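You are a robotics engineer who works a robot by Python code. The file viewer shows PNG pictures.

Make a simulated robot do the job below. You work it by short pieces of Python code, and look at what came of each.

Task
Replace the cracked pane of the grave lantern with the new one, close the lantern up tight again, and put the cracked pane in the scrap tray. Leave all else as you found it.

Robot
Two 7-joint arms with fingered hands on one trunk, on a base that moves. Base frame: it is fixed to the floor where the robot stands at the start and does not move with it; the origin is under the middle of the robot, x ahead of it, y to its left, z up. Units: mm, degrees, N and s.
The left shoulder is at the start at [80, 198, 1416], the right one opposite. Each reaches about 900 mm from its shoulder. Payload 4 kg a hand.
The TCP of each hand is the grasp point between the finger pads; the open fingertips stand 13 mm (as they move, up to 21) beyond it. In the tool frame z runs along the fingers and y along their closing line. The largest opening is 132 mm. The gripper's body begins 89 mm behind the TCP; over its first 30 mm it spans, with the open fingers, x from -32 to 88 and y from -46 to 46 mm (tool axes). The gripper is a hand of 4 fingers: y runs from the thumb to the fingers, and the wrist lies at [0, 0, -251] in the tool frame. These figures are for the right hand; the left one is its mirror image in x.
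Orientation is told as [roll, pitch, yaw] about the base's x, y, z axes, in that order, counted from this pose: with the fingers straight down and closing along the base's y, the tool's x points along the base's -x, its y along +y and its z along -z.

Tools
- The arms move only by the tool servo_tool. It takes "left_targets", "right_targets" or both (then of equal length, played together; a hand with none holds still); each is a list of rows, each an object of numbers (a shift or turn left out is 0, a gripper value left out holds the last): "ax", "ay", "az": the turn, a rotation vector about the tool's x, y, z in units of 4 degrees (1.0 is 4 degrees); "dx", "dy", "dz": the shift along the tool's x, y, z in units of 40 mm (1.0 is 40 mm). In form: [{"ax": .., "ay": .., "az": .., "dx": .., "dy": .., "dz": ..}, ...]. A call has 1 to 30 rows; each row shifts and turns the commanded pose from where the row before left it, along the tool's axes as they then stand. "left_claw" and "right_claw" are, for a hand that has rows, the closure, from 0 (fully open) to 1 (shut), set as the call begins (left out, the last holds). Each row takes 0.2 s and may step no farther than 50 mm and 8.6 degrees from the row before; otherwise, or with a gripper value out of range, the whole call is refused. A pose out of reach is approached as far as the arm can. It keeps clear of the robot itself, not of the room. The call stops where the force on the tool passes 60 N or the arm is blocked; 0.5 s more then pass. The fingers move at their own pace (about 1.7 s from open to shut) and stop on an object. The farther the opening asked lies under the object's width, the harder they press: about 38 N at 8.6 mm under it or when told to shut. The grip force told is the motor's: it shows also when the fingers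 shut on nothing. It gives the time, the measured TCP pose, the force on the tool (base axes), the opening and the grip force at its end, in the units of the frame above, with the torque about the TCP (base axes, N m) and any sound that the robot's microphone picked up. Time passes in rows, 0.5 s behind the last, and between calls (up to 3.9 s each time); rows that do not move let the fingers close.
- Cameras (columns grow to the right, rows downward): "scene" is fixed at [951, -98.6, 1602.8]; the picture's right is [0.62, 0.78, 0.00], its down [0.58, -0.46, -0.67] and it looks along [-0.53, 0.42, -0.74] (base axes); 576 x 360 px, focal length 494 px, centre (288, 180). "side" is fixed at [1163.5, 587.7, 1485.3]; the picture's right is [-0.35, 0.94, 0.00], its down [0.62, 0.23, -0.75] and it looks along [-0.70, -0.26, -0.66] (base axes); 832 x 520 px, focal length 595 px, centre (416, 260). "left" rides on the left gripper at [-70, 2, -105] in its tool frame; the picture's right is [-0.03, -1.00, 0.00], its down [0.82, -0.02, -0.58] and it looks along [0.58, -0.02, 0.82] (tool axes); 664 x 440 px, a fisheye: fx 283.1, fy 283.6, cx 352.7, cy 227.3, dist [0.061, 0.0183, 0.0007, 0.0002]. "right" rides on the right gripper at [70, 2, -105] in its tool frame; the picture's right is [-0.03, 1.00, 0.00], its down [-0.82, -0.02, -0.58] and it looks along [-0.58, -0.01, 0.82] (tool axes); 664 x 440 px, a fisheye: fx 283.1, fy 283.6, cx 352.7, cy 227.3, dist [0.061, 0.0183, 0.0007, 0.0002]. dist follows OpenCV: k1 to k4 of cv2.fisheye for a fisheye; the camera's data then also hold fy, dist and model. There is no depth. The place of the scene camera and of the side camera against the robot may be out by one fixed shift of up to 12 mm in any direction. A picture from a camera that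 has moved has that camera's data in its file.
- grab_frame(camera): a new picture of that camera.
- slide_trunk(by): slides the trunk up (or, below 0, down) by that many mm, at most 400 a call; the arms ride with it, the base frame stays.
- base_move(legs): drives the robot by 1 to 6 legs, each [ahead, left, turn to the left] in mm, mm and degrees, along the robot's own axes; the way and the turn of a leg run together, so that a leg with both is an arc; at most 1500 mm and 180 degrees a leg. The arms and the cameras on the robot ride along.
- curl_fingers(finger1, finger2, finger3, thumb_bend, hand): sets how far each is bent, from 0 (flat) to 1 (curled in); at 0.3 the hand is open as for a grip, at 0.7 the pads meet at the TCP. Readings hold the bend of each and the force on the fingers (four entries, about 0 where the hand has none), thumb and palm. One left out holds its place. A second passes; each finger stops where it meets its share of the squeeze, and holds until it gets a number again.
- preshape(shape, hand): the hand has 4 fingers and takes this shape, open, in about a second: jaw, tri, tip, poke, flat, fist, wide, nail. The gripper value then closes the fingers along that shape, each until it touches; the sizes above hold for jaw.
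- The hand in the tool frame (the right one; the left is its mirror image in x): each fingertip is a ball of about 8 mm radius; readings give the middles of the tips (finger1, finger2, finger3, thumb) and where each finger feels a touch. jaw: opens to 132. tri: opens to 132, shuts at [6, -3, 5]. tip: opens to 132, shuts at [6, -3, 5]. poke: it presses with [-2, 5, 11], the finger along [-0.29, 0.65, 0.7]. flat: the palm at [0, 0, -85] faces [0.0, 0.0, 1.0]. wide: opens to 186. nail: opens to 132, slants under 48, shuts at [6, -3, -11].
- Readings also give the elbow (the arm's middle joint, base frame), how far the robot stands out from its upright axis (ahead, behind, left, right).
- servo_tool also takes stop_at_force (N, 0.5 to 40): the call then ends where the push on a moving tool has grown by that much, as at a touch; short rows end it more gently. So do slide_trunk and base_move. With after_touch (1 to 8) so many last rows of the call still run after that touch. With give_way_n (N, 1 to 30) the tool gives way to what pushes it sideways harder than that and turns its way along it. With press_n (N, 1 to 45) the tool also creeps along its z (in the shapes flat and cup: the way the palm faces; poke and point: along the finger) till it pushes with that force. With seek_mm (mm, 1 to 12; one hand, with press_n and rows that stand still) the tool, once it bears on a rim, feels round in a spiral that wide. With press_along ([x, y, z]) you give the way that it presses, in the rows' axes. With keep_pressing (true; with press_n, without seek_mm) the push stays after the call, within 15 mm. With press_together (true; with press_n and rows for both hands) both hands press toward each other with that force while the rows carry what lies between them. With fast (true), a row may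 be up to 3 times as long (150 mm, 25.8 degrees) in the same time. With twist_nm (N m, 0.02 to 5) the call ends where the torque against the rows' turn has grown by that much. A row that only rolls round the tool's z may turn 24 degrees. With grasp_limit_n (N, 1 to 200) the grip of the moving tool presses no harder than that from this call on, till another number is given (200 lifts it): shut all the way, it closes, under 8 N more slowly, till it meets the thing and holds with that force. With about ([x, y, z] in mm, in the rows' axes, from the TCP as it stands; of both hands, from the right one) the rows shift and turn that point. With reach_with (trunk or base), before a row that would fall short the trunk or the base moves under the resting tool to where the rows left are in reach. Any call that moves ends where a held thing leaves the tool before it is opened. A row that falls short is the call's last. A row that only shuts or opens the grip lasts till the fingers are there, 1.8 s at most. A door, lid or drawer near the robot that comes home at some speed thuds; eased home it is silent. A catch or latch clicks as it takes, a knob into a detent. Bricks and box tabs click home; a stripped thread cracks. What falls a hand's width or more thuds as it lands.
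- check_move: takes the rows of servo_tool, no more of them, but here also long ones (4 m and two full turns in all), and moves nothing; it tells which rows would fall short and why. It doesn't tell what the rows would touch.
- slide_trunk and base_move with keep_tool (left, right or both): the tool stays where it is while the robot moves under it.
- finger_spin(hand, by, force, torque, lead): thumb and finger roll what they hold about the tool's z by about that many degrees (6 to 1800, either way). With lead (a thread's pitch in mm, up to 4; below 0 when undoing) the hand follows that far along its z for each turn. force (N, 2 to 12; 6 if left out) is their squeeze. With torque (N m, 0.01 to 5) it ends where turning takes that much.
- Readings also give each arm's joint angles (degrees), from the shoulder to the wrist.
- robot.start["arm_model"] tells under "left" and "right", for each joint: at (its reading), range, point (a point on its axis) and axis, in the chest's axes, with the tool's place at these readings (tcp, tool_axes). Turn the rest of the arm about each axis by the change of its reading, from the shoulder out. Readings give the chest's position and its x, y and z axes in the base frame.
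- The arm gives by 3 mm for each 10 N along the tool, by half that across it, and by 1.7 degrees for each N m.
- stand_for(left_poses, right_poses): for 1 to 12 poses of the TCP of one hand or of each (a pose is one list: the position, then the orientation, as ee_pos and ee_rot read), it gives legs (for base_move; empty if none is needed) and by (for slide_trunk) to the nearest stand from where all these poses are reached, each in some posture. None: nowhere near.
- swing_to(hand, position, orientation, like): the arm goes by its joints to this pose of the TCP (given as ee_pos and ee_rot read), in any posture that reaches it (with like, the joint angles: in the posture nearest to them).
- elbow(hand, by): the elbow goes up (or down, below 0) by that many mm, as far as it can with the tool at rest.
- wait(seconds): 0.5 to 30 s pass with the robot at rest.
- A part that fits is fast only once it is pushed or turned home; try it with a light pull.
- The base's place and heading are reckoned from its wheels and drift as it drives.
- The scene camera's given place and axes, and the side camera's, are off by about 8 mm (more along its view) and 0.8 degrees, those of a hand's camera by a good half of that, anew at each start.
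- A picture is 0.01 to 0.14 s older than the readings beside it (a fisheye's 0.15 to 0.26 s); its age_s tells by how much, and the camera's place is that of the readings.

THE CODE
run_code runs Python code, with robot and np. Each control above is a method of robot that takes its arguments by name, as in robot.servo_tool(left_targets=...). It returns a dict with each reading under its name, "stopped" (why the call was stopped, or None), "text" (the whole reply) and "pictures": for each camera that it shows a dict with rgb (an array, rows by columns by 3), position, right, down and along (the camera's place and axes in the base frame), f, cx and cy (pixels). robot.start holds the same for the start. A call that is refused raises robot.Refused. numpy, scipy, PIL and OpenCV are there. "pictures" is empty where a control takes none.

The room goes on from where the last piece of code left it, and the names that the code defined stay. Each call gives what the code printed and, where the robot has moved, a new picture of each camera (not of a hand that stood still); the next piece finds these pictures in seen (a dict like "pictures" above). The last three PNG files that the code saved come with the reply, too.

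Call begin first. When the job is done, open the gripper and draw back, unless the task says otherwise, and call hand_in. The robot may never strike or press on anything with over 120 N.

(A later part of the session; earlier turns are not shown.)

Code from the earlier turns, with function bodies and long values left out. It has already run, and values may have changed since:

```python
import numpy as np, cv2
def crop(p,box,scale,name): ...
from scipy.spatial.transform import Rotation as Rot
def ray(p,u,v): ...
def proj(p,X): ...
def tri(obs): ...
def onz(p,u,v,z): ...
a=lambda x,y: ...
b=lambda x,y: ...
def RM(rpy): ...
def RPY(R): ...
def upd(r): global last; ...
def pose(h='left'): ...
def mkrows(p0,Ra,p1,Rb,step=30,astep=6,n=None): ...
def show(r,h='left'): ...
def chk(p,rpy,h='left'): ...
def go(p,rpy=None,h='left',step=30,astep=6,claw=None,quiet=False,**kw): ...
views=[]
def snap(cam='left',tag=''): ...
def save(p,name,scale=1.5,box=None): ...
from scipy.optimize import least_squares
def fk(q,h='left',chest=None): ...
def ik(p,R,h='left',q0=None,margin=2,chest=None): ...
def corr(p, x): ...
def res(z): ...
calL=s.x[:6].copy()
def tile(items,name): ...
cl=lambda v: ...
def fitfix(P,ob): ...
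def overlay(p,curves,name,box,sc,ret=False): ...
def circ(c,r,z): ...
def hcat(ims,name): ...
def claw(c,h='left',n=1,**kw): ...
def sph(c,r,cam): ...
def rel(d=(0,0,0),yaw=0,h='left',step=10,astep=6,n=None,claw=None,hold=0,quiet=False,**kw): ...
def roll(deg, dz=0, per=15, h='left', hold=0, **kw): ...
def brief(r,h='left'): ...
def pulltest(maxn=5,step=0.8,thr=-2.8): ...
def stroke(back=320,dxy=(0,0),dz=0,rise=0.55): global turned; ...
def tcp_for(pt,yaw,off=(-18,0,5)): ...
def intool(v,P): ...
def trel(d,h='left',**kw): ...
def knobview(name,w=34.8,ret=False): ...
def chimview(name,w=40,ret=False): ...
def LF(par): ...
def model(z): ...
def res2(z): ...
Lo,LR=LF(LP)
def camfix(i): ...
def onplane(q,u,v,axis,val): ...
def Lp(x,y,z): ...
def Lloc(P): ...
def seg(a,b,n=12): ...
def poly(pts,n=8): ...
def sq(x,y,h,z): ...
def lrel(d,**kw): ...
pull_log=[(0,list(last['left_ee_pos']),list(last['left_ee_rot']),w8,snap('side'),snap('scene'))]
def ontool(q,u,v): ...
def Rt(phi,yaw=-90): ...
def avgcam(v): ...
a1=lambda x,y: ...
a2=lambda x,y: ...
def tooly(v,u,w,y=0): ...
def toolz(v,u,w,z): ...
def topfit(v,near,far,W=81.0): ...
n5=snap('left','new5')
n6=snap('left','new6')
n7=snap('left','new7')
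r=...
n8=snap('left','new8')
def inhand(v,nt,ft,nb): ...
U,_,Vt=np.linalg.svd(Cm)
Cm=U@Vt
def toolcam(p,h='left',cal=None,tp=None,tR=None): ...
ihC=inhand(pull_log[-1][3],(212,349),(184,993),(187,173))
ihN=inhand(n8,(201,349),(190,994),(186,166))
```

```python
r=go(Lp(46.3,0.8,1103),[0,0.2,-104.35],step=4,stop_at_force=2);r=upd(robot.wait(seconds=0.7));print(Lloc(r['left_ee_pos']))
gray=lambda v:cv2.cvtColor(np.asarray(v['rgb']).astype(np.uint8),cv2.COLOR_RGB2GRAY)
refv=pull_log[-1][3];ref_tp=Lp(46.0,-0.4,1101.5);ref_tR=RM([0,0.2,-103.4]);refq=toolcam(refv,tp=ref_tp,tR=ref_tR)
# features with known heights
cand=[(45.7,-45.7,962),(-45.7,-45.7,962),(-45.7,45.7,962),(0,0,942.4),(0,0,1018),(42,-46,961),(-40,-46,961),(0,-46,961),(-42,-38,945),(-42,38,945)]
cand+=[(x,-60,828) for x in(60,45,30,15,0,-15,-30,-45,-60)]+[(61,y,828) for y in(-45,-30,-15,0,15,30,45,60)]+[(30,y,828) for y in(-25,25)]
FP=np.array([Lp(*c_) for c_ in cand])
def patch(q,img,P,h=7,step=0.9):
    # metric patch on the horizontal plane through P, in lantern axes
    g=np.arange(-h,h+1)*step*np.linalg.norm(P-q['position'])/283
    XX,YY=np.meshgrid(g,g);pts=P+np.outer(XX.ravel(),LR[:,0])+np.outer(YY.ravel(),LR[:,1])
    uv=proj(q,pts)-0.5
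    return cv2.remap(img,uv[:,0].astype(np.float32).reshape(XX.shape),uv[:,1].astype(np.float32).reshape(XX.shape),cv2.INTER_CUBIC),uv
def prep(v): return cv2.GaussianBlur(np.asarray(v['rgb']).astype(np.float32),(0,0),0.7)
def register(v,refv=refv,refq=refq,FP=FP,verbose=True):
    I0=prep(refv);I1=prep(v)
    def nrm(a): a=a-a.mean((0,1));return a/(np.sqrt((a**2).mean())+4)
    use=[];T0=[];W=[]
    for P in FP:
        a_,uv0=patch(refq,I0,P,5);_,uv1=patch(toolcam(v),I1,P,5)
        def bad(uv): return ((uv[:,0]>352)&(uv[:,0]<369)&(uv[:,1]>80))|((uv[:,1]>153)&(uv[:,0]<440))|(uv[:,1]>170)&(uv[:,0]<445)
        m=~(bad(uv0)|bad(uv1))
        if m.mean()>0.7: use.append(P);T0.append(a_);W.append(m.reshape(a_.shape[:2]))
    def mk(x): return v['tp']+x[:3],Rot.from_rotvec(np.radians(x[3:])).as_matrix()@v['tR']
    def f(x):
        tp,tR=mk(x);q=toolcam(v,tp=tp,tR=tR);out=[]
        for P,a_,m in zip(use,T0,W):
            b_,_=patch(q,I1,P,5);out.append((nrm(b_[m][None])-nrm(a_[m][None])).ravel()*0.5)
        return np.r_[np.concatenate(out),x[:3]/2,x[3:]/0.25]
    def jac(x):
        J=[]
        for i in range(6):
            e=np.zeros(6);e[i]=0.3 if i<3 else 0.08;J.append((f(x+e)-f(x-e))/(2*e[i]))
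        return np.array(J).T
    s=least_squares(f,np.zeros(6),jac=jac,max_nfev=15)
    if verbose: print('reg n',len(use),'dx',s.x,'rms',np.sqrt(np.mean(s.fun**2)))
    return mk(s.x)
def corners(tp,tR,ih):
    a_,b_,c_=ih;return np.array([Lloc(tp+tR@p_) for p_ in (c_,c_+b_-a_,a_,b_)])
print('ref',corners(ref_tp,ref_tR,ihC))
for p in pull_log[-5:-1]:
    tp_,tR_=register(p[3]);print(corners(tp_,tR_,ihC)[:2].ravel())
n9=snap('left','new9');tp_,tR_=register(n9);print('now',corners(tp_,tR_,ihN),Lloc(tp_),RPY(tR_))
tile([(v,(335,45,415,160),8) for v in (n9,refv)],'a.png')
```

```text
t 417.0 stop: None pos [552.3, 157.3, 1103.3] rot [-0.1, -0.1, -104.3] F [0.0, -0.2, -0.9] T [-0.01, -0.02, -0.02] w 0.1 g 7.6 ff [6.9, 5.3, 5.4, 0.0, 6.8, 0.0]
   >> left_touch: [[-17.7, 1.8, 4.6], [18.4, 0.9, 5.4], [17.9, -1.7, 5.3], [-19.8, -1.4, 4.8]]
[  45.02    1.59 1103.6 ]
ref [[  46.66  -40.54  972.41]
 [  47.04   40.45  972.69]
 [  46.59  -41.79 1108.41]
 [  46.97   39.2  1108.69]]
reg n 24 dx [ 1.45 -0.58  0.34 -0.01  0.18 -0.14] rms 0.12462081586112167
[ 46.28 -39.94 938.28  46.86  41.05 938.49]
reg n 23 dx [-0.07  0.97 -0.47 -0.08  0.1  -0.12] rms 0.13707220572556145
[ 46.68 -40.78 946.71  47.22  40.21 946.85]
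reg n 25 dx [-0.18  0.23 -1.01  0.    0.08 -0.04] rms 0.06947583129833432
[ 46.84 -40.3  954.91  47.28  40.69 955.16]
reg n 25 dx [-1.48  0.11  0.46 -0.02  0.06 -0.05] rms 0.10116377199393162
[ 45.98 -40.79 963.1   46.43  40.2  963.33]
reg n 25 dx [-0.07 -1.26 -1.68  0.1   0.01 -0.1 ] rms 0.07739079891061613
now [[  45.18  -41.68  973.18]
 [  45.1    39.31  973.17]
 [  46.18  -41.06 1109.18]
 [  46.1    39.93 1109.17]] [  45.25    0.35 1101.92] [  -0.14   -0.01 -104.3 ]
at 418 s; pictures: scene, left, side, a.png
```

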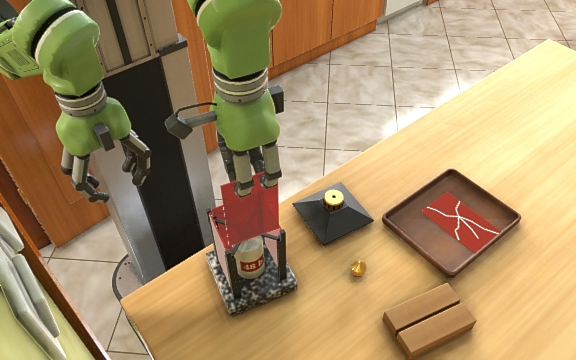

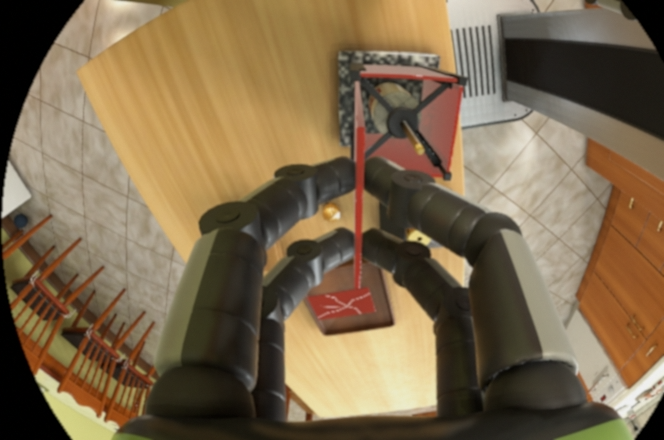

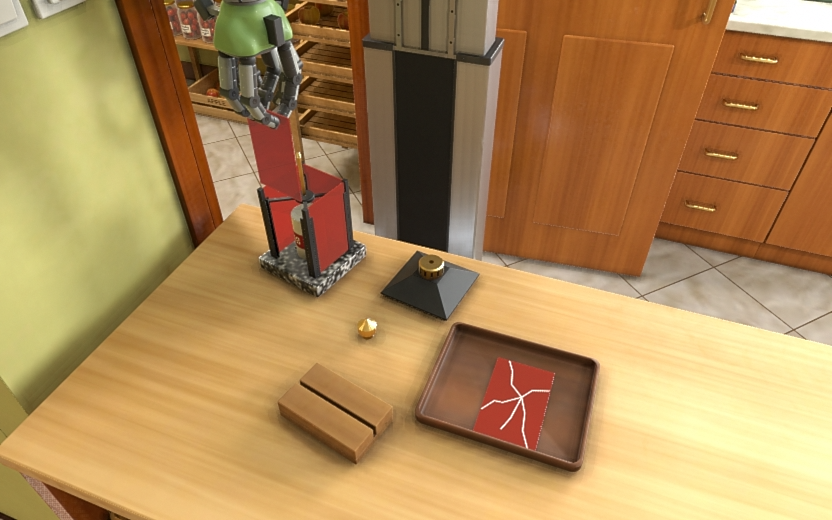

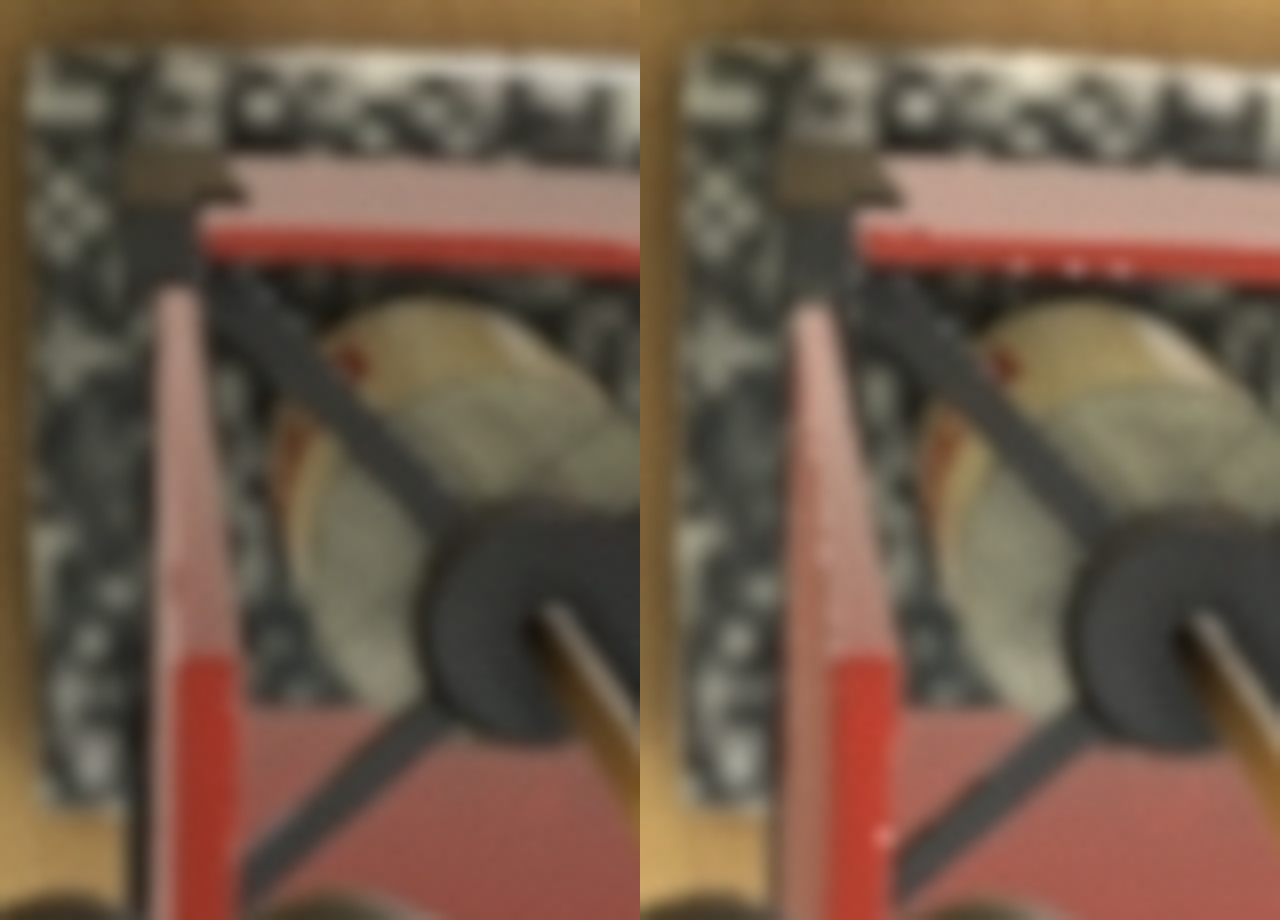

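```python
def nearbottom(v):
    im=np.asarray(v['rgb']).astype(np.float32);red=im[...,0]-0.5*(im[...,1]+im[...,2])
    sub=red[84:89,351:363];base=np.percentile(sub,20);w=np.clip(sub-base-3,0,None);u=(w.sum(0)*(np.arange(351,363)+0.5)).sum()/w.sum()
    col=red[76:90,int(round(u))-1:int(round(u))+1].mean(1);hi=col[-4:].mean();lo=col[:3].mean();th=(hi+lo)/2
    i=np.where(col<th)[0][-1];vv=76+0.5+i+(th-col[i])/(col[i+1]-col[i])
    return u-0.1,vv
def ih_update(v,ih):
    u,w=nearbottom(v);return ih[0],ih[1],toolz(v,u,w,ih[0][2]+136)
for p in pull_log[-5:]:
    tp_,tR_=register(p[3],verbose=False);print(nearbottom(p[3]),corners(tp_,tR_,ih_update(p[3],ihC))[:2].ravel())
def status(tag=''):
    v=snap('left','ins');tp_,tR_=register(v,verbose=False);C_=corners(tp_,tR_,ih_update(v,ihN));print(tag,'nb',np.round(nearbottom(v),2),'bottom',C_[0],C_[1],'top',C_[2],C_[3]);return v,C_
status('before')
r=upd(robot.servo_tool(left_targets=[dict(ax=-0.2/4,ay=0.13/4,dx=0.2/40,dy=0.1/40,dz=1.6/40)]*3+[{}]*3,stop_at_force=2));brief(r)
v,C_=status('after')
tile([(v,(335,45,415,160),8) for v in (v,pull_log[-2][3])],'a.png')
```

```text
(np.float64(356.7371009142495), np.float64(84.28472220897675)) [ 46.27 -39.12 938.28  46.85  41.87 938.49]
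(np.float64(357.23845604002855), np.float64(84.186507999897)) [ 46.28 -40.04 946.71  46.82  40.95 946.85]
(np.float64(357.21698973774227), np.float64(83.28869044780731)) [ 46.47 -40.27 954.91  46.91  40.72 955.17]
(np.float64(357.08852097502086), np.float64(83.45833337306976)) [ 45.71 -40.63 963.1   46.16  40.36 963.33]
(np.float64(356.8206349206349), np.float64(83.4481982588768)) [ 46.62 -40.4  972.45  47.    40.6  972.74]
before nb [357.27  81.05] bottom [ 44.58 -42.04 973.3 ] [ 44.49  38.95 973.29] top [  46.16  -41.06 1109.29] [  46.08   39.93 1109.28]
419.1 [552.8, 154.6, 1100.7] [0.7, 0.7, -104.1] F [0.16, -0.12, -0.65] T [0.05, -0.01, 0.0] ff [6.9, 5.6, 5.6, 0.1, 6.9, 0.0] w 0.1 j7 87.2 None
after nb [357.1   81.12] bottom [ 46.74 -40.77 970.13] [ 46.57  40.22 971.15] top [  46.37  -41.58 1106.14] [  46.2    39.41 1107.16]
at 419 s; pictures: scene, left, side, a.png
```

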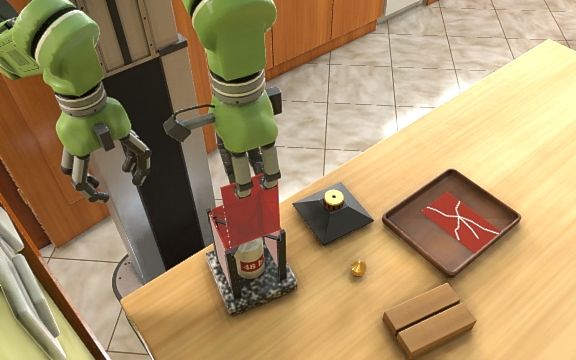

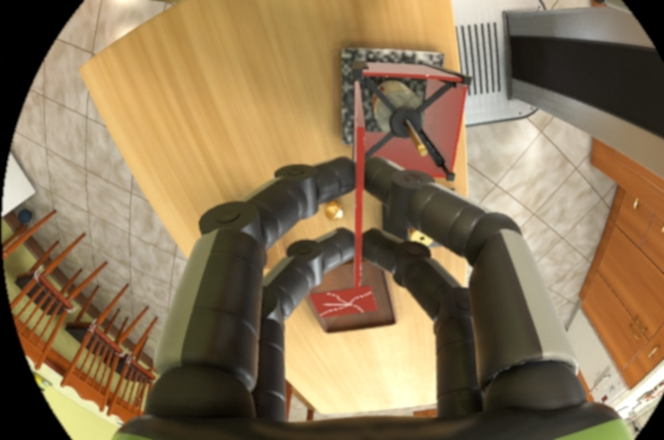

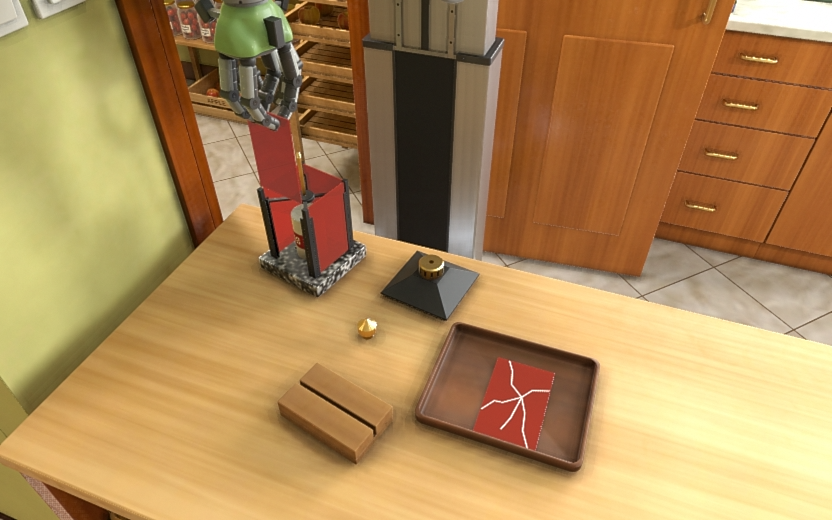

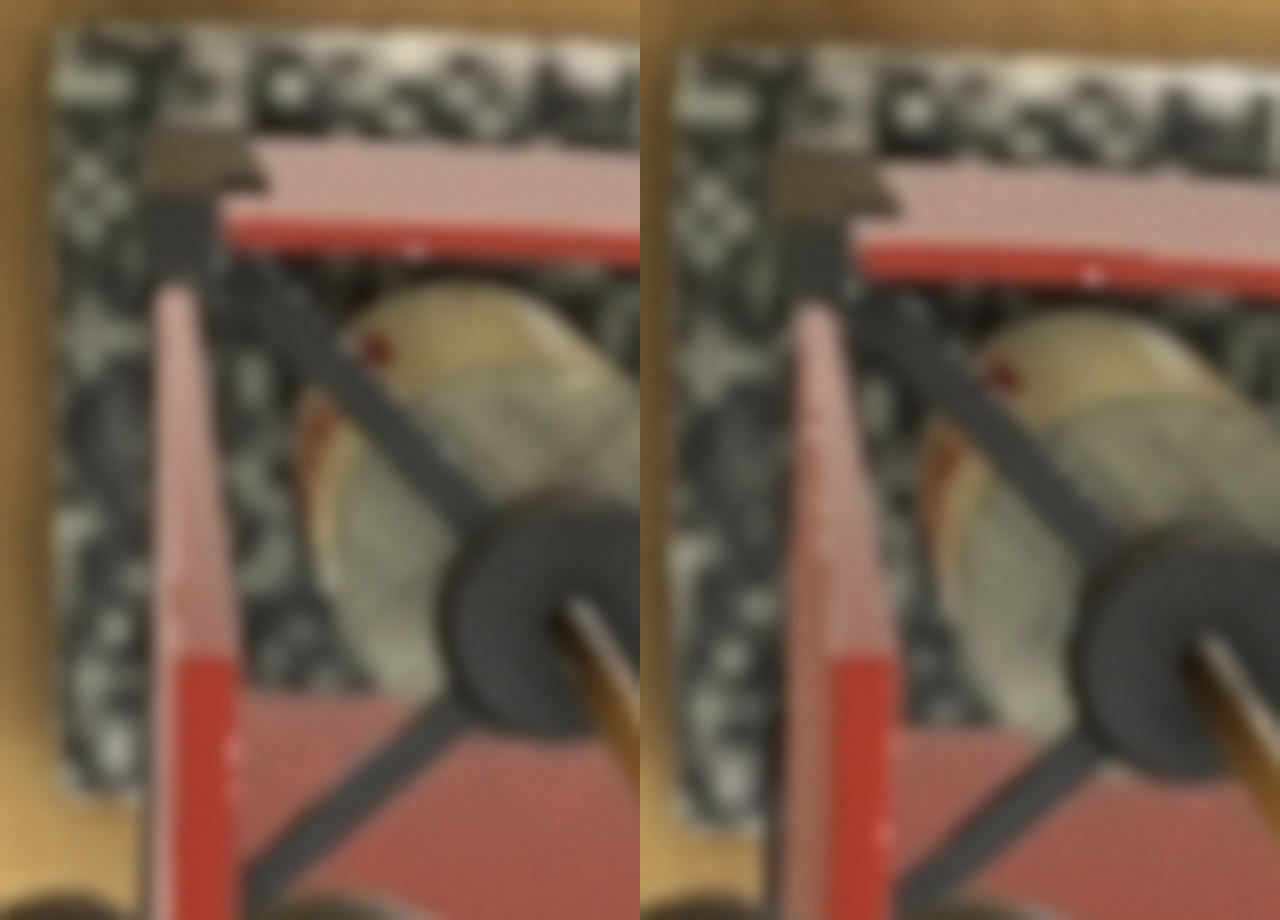

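```python
r=lrel([-0.3,0.4,-4],step=1,hold=2,stop_at_force=2,quiet=True);brief(r);v,C_=status()
if abs(C_[0][1]+40.4)<0.9:
    r=lrel([0,0,-13],step=1,hold=2,stop_at_force=2,quiet=True);brief(r);v,C_=status()
tile([(v,(335,45,415,160),8) for v in (v,pull_log[-3][3])],'a.png')
```

```text
420.7 [552.4, 156.7, 1095.4] [0.7, 0.7, -104.1] F [0.13, -0.15, -0.68] T [0.01, -0.02, 0.03] ff [6.9, 5.6, 5.6, 0.1, 6.9, 0.1] w 0.1 j7 86.7 None
 nb [357.02  81.18] bottom [ 46.65 -40.03 966.03] [ 46.52  40.95 967.  ] top [  46.27  -40.8  1102.04] [  46.14   40.18 1103.  ]
422.8 [553.4, 156.6, 1091.7] [0.6, 0.7, -104.1] F [1.1, -0.5, 0.6] T [0.04, -0.05, 0.0] ff [7.1, 5.7, 5.9, 0.1, 7.1, 0.0] w 0.1 j7 85.9 stopped in row 8 (left hand): the force on the tool changed by as much as was asked; the commanded pose now lies on the row's line, as far along as the tool got
 nb [357.26  81.38] bottom [ 46.84 -39.83 961.98] [ 46.69  41.15 962.97] top [  46.58  -40.8  1097.99] [  46.43   40.19 1098.98]
at 423 s; pictures: scene, left, side, a.png
```

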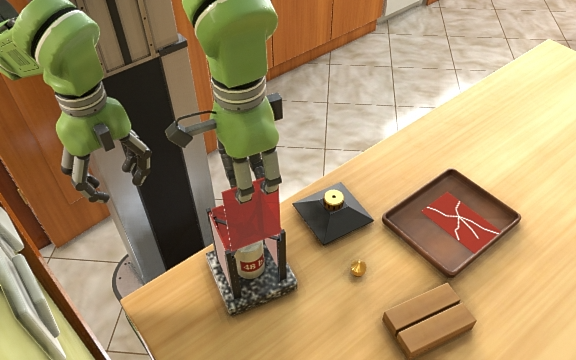

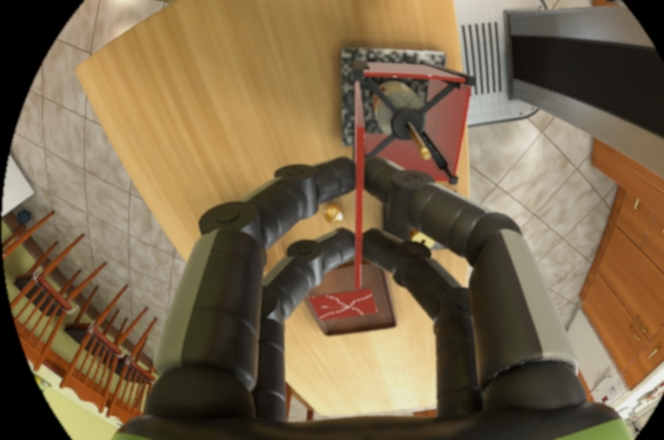

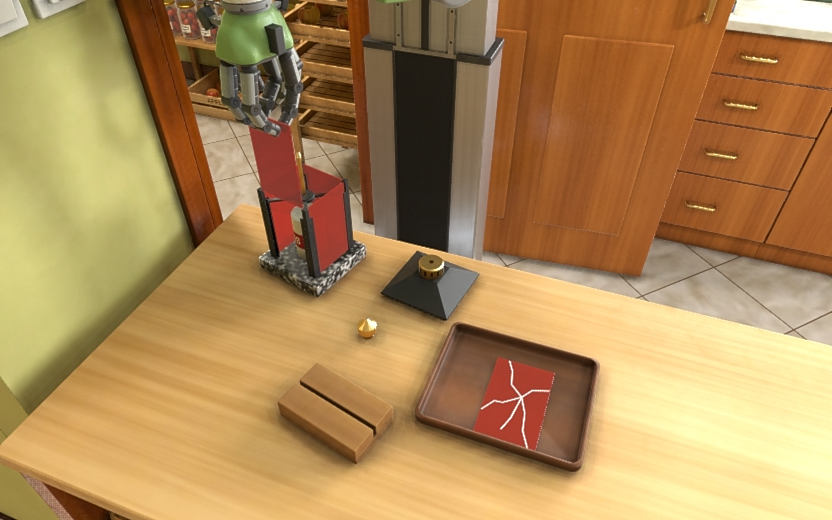

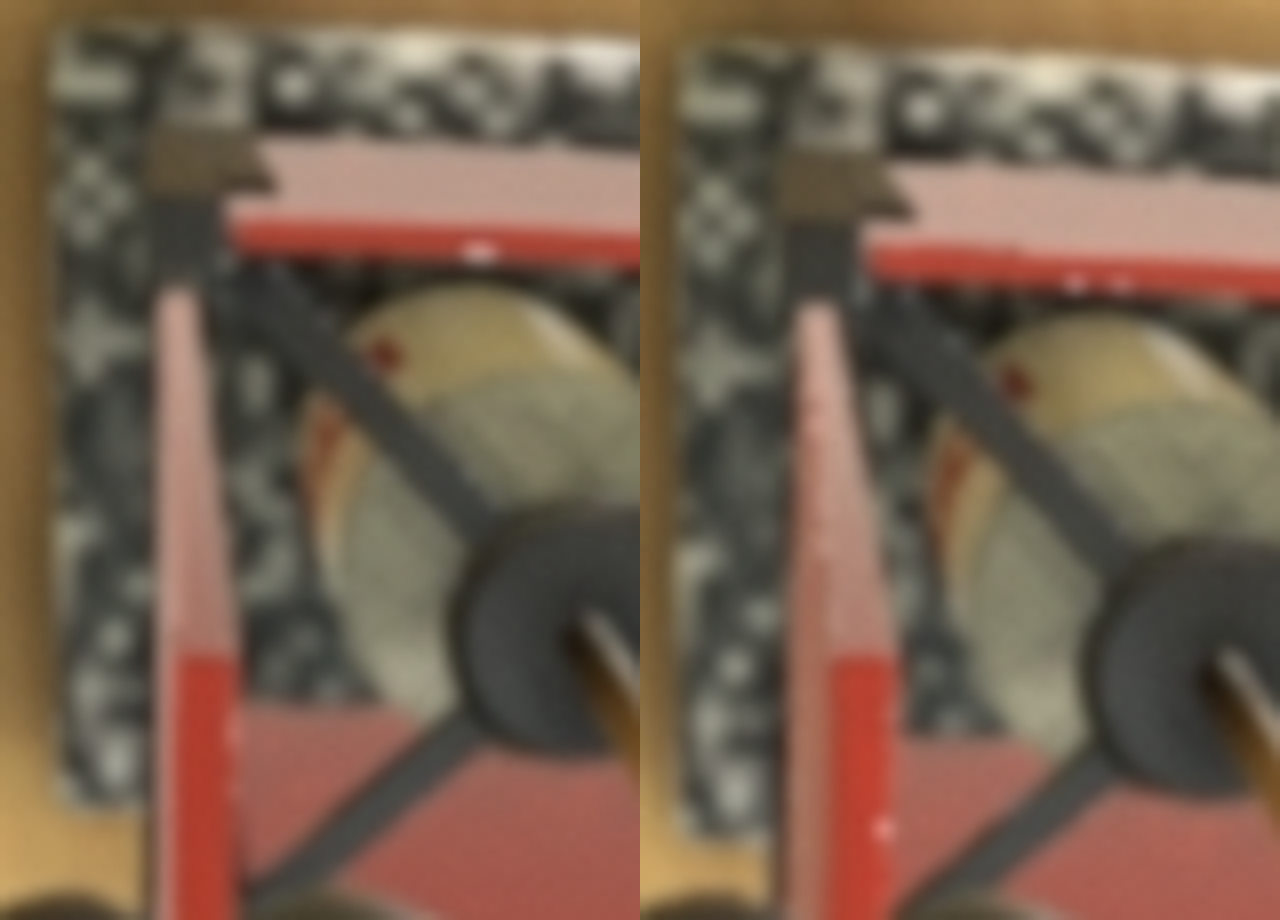

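```python
r=lrel([-0.4,-1.0,3],step=1,hold=2,quiet=True);brief(r);v,C_=status()
r=lrel([0,0,-10],step=1,hold=2,stop_at_force=2,quiet=True);brief(r);v,C_=status()
tile([(v,(335,45,415,160),8) for v in (v,pull_log[-3][3])],'a.png')
```

```text
424.0 [551.9, 154.5, 1092.9] [0.6, 0.7, -104.1] F [-0.41, 0.05, -0.96] T [0.01, -0.06, -0.03] ff [7.0, 5.8, 5.8, 0.0, 7.1, 0.1] w 0.1 j7 86.1 None
 nb [356.58  81.2 ] bottom [ 46.42 -40.5  962.7 ] [ 46.17  40.49 963.57] top [  45.77  -41.13 1098.7 ] [  45.52   39.86 1099.57]
426.6 [552.5, 156.0, 1085.6] [0.6, 0.7, -104.1] F [-0.33, 0.22, -0.71] T [0.01, 0.03, 0.03] ff [7.0, 5.7, 5.7, 0.0, 6.9, 0.0] w 0.1 j7 85.1 None
 nb [356.63  81.38] bottom [ 46.6  -40.66 955.35] [ 46.37  40.33 956.26] top [  46.06  -41.5  1091.35] [  45.83   39.49 1092.26]
at 427 s; pictures: scene, left, side, a.png
```

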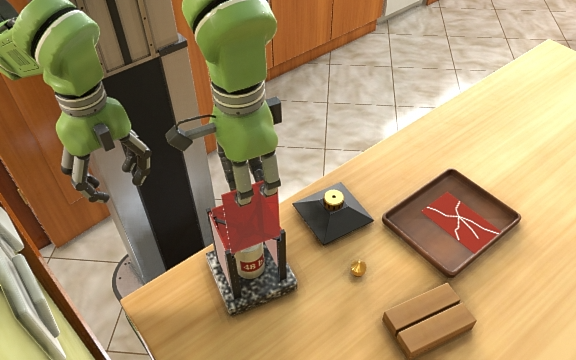

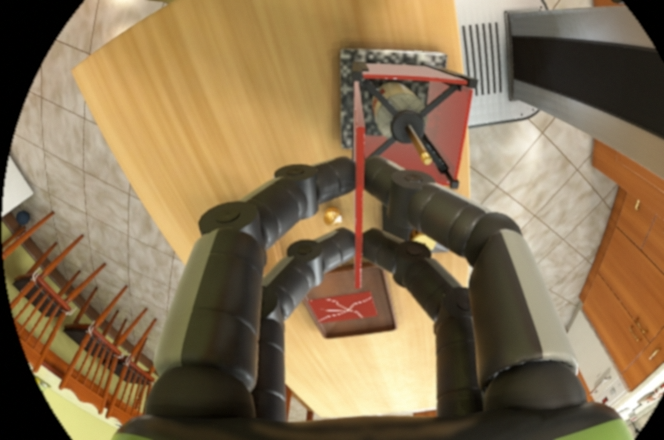

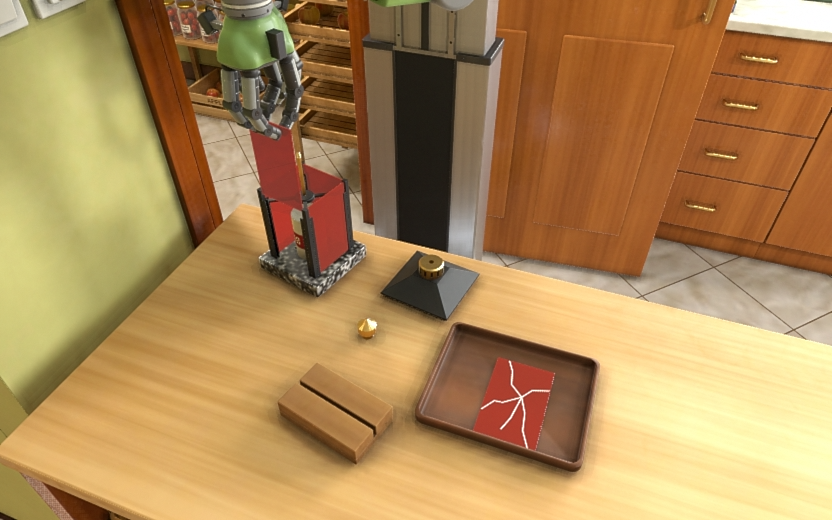

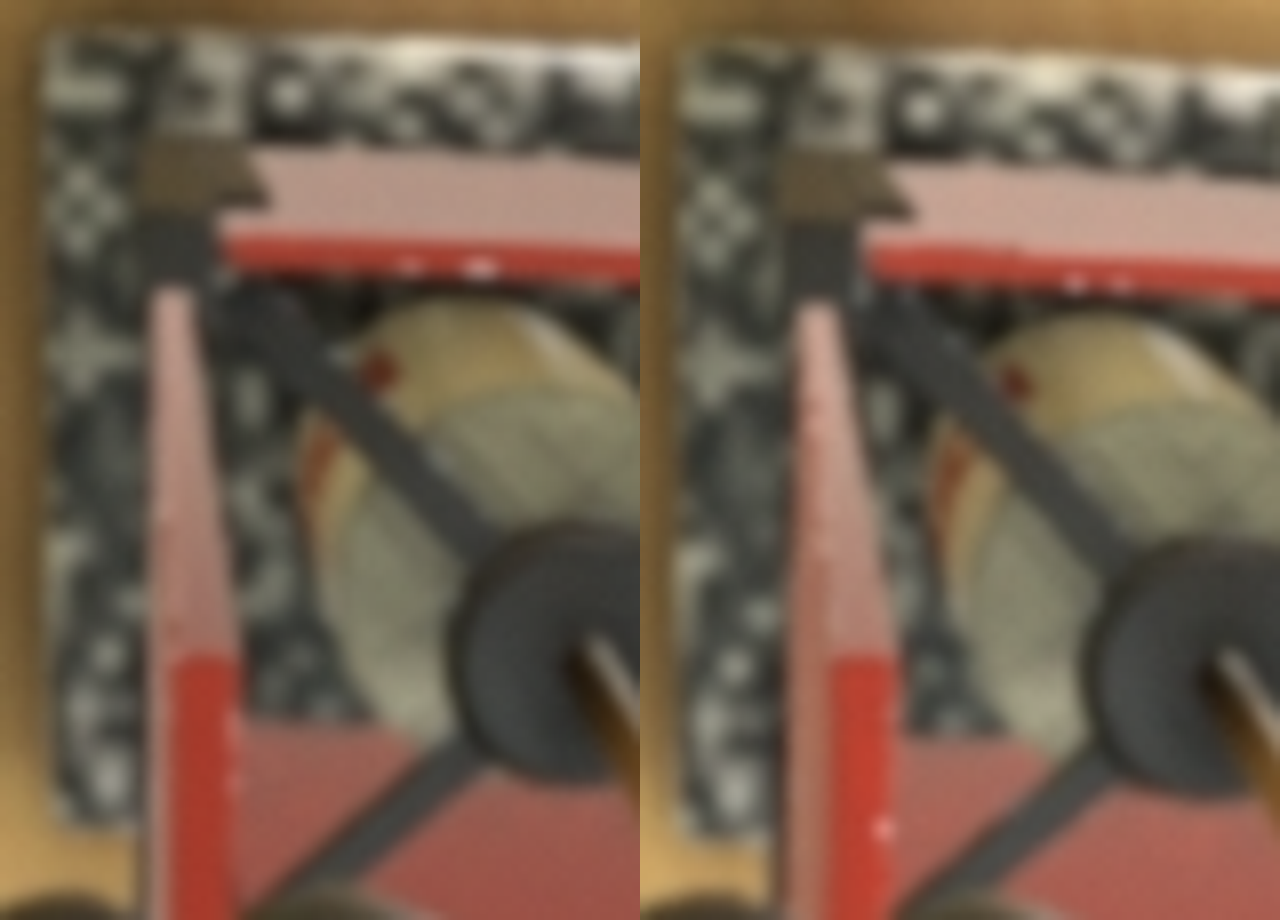

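```python
r=lrel([-0.2,0,-20],step=1,hold=2,stop_at_force=2,quiet=True);brief(r);v,C_=status()
tile([(v,(335,45,415,160),8) for v in (v,pull_log[-5][3])],'a.png')
tile([(snap('side'),(235,110,365,265),5.5),(snap('scene'),(200,175,300,300),7)],'b.png')
```

```text
431.4 [551.0, 155.4, 1063.2] [0.7, 0.7, -104.1] F [0.1, -0.48, -0.75] T [0.01, 0.01, 0.03] ff [6.8, 6.0, 5.9, 0.0, 6.8, 0.0] w 0.1 j7 82.1 None
 nb [356.96  84.92] bottom [ 46.02 -38.04 933.14] [ 45.99  42.95 934.09] top [  46.09  -41.75 1069.1 ] [  46.06   39.23 1070.06]
at 431 s; pictures: scene, left, side, a.png, b.png
```

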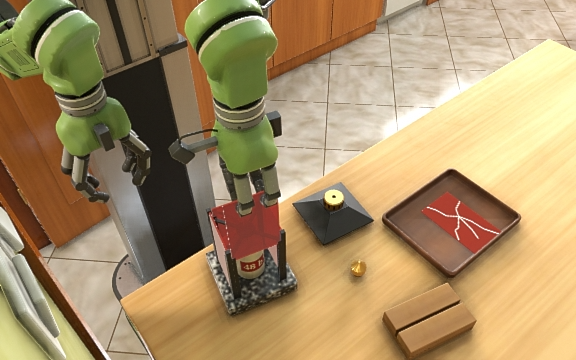

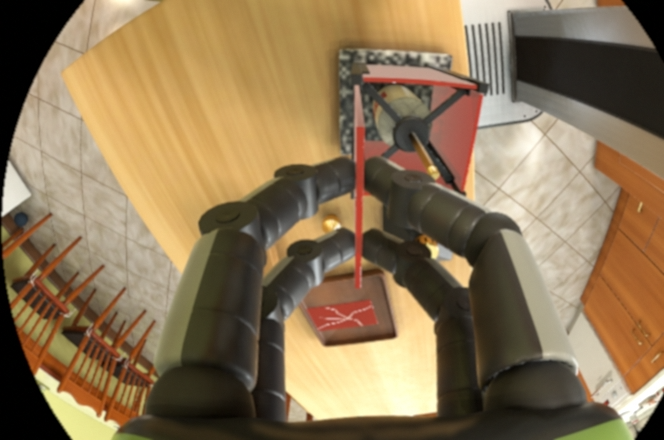

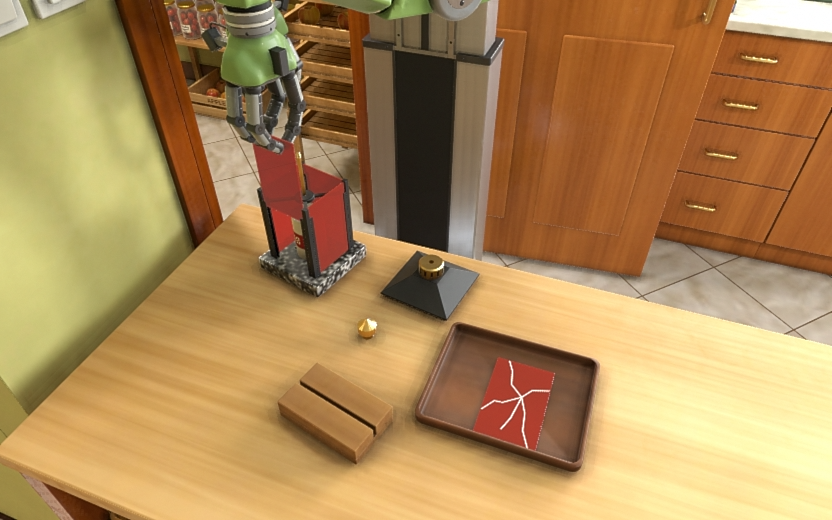

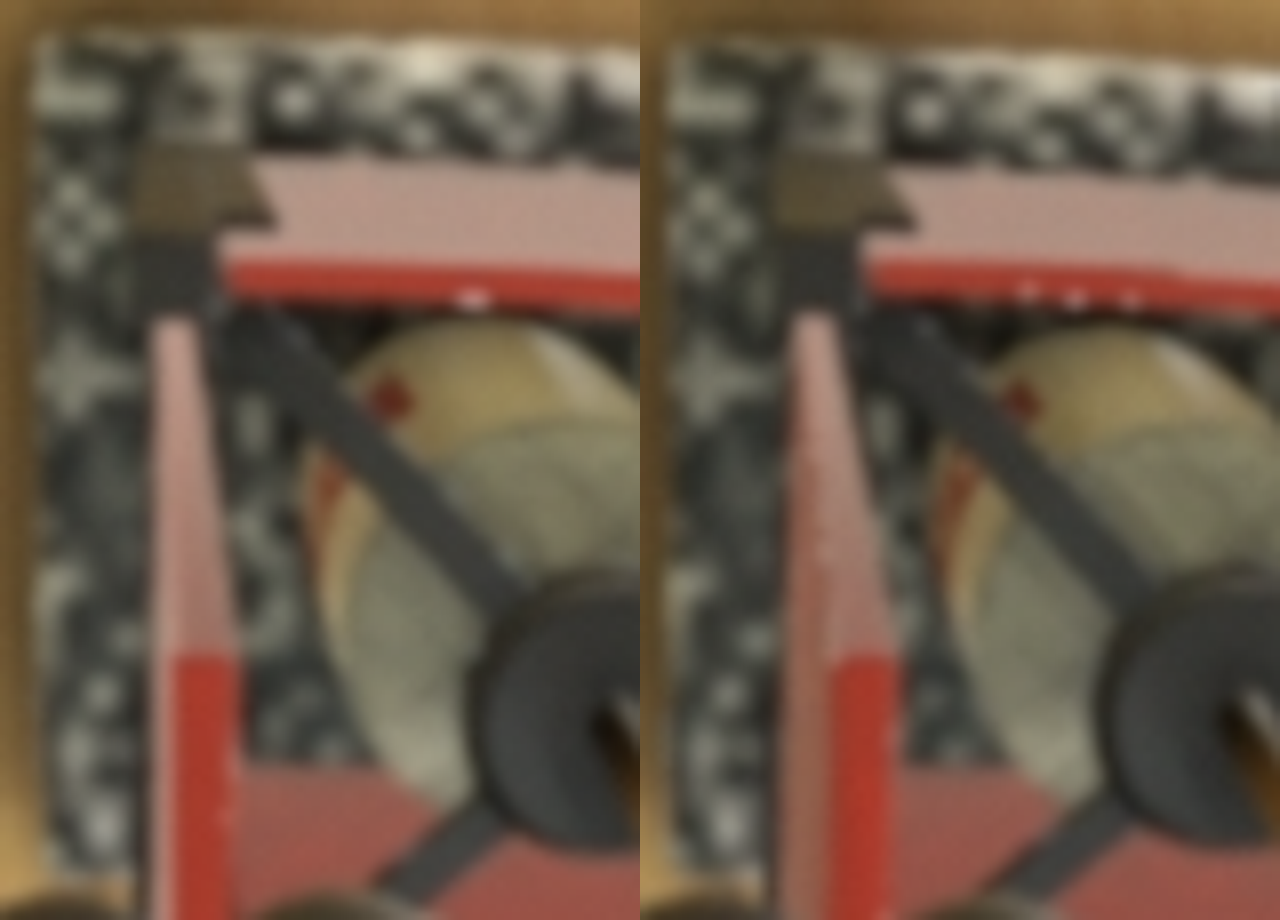

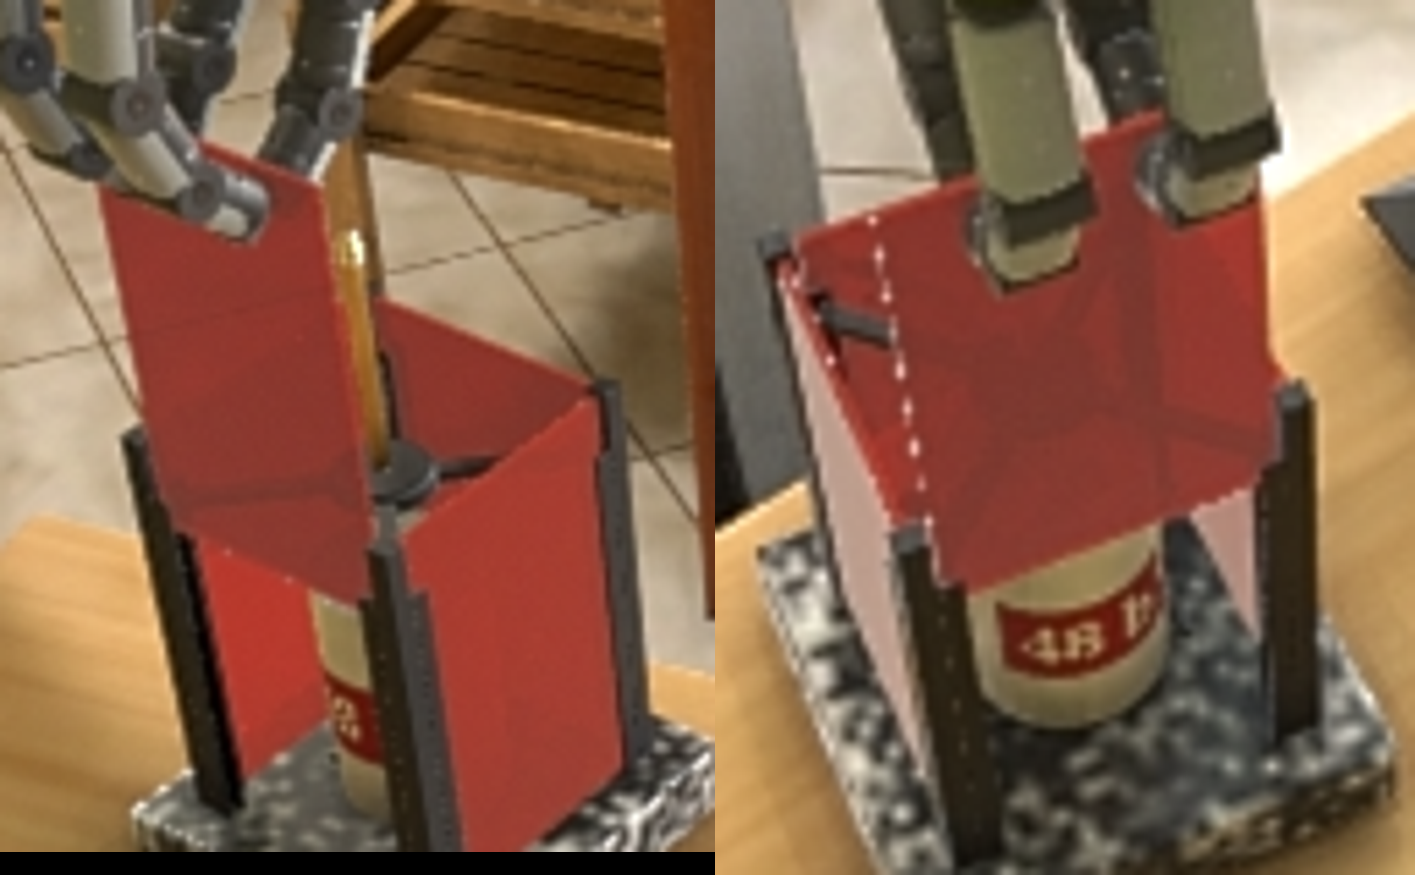

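```python
r=upd(robot.servo_tool(left_targets=[dict(ay=-0.035/4,dz=1.0/40)]*10+[{}]*2,about=[0,0,128],stop_at_force=2.5));brief(r)
for dzz in [20,25,25,18]:
    if r['stopped']: break
    r=rel([0,0,-dzz],step=2,hold=2,stop_at_force=2.5,quiet=True);brief(r);print('   ',Lloc(r['left_ee_pos']))
v=snap('left');save(v,'a.png',4,(280,40,540,320))
tile([(snap('side'),(235,140,375,300),5),(snap('scene'),(200,185,305,320),6)],'b.png')
```

```text
434.0 [553.0, 157.8, 1052.0] [0.8, 0.1, -104.3] F [0.18, 0.11, -0.79] T [-0.03, 0.01, 0.03] ff [6.9, 5.8, 5.8, 0.1, 6.9, 0.1] w 0.1 j7 80.0 None
436.6 [553.4, 155.3, 1032.3] [0.8, 0.2, -104.3] F [0.48, -0.32, -1.26] T [-0.02, 0.01, 0.02] ff [6.7, 5.6, 5.6, 0.0, 6.9, 0.0] w 0.1 j7 77.1 None
    [  46.27   -0.17 1032.3 ]
439.8 [552.8, 158.8, 1009.1] [0.8, 0.1, -104.3] F [-0.27, -0.63, -0.75] T [0.0, 0.01, 0.04] ff [6.9, 5.6, 5.6, 0.1, 7.0, 0.0] w 0.1 j7 73.8 None
    [  44.87    3.09 1009.1 ]
443.0 [552.6, 157.1, 984.6] [0.8, 0.1, -104.4] F [-0.64, -1.33, -0.16] T [-0.01, -0.01, -0.04] ff [6.8, 5.7, 5.5, 0.0, 6.8, 0.0] w 0.1 j7 71.3 None
    [ 45.07   1.39 984.6 ]
444.7 [554.3, 157.0, 975.3] [0.8, 0.2, -104.4] F [-0.9, -0.5, -0.6] T [-0.01, 0.01, -0.02] ff [6.2, 5.9, 5.4, 0.0, 7.0, 0.1] w 0.1 j7 70.1 stopped in row 6 (left hand): the force on the tool changed by as much as was asked; the commanded pose now lies on the row's line, as far along as the tool got
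    [ 46.75   1.7  975.3 ]
at 445 s; pictures: scene, left, side, a.png, b.png
```

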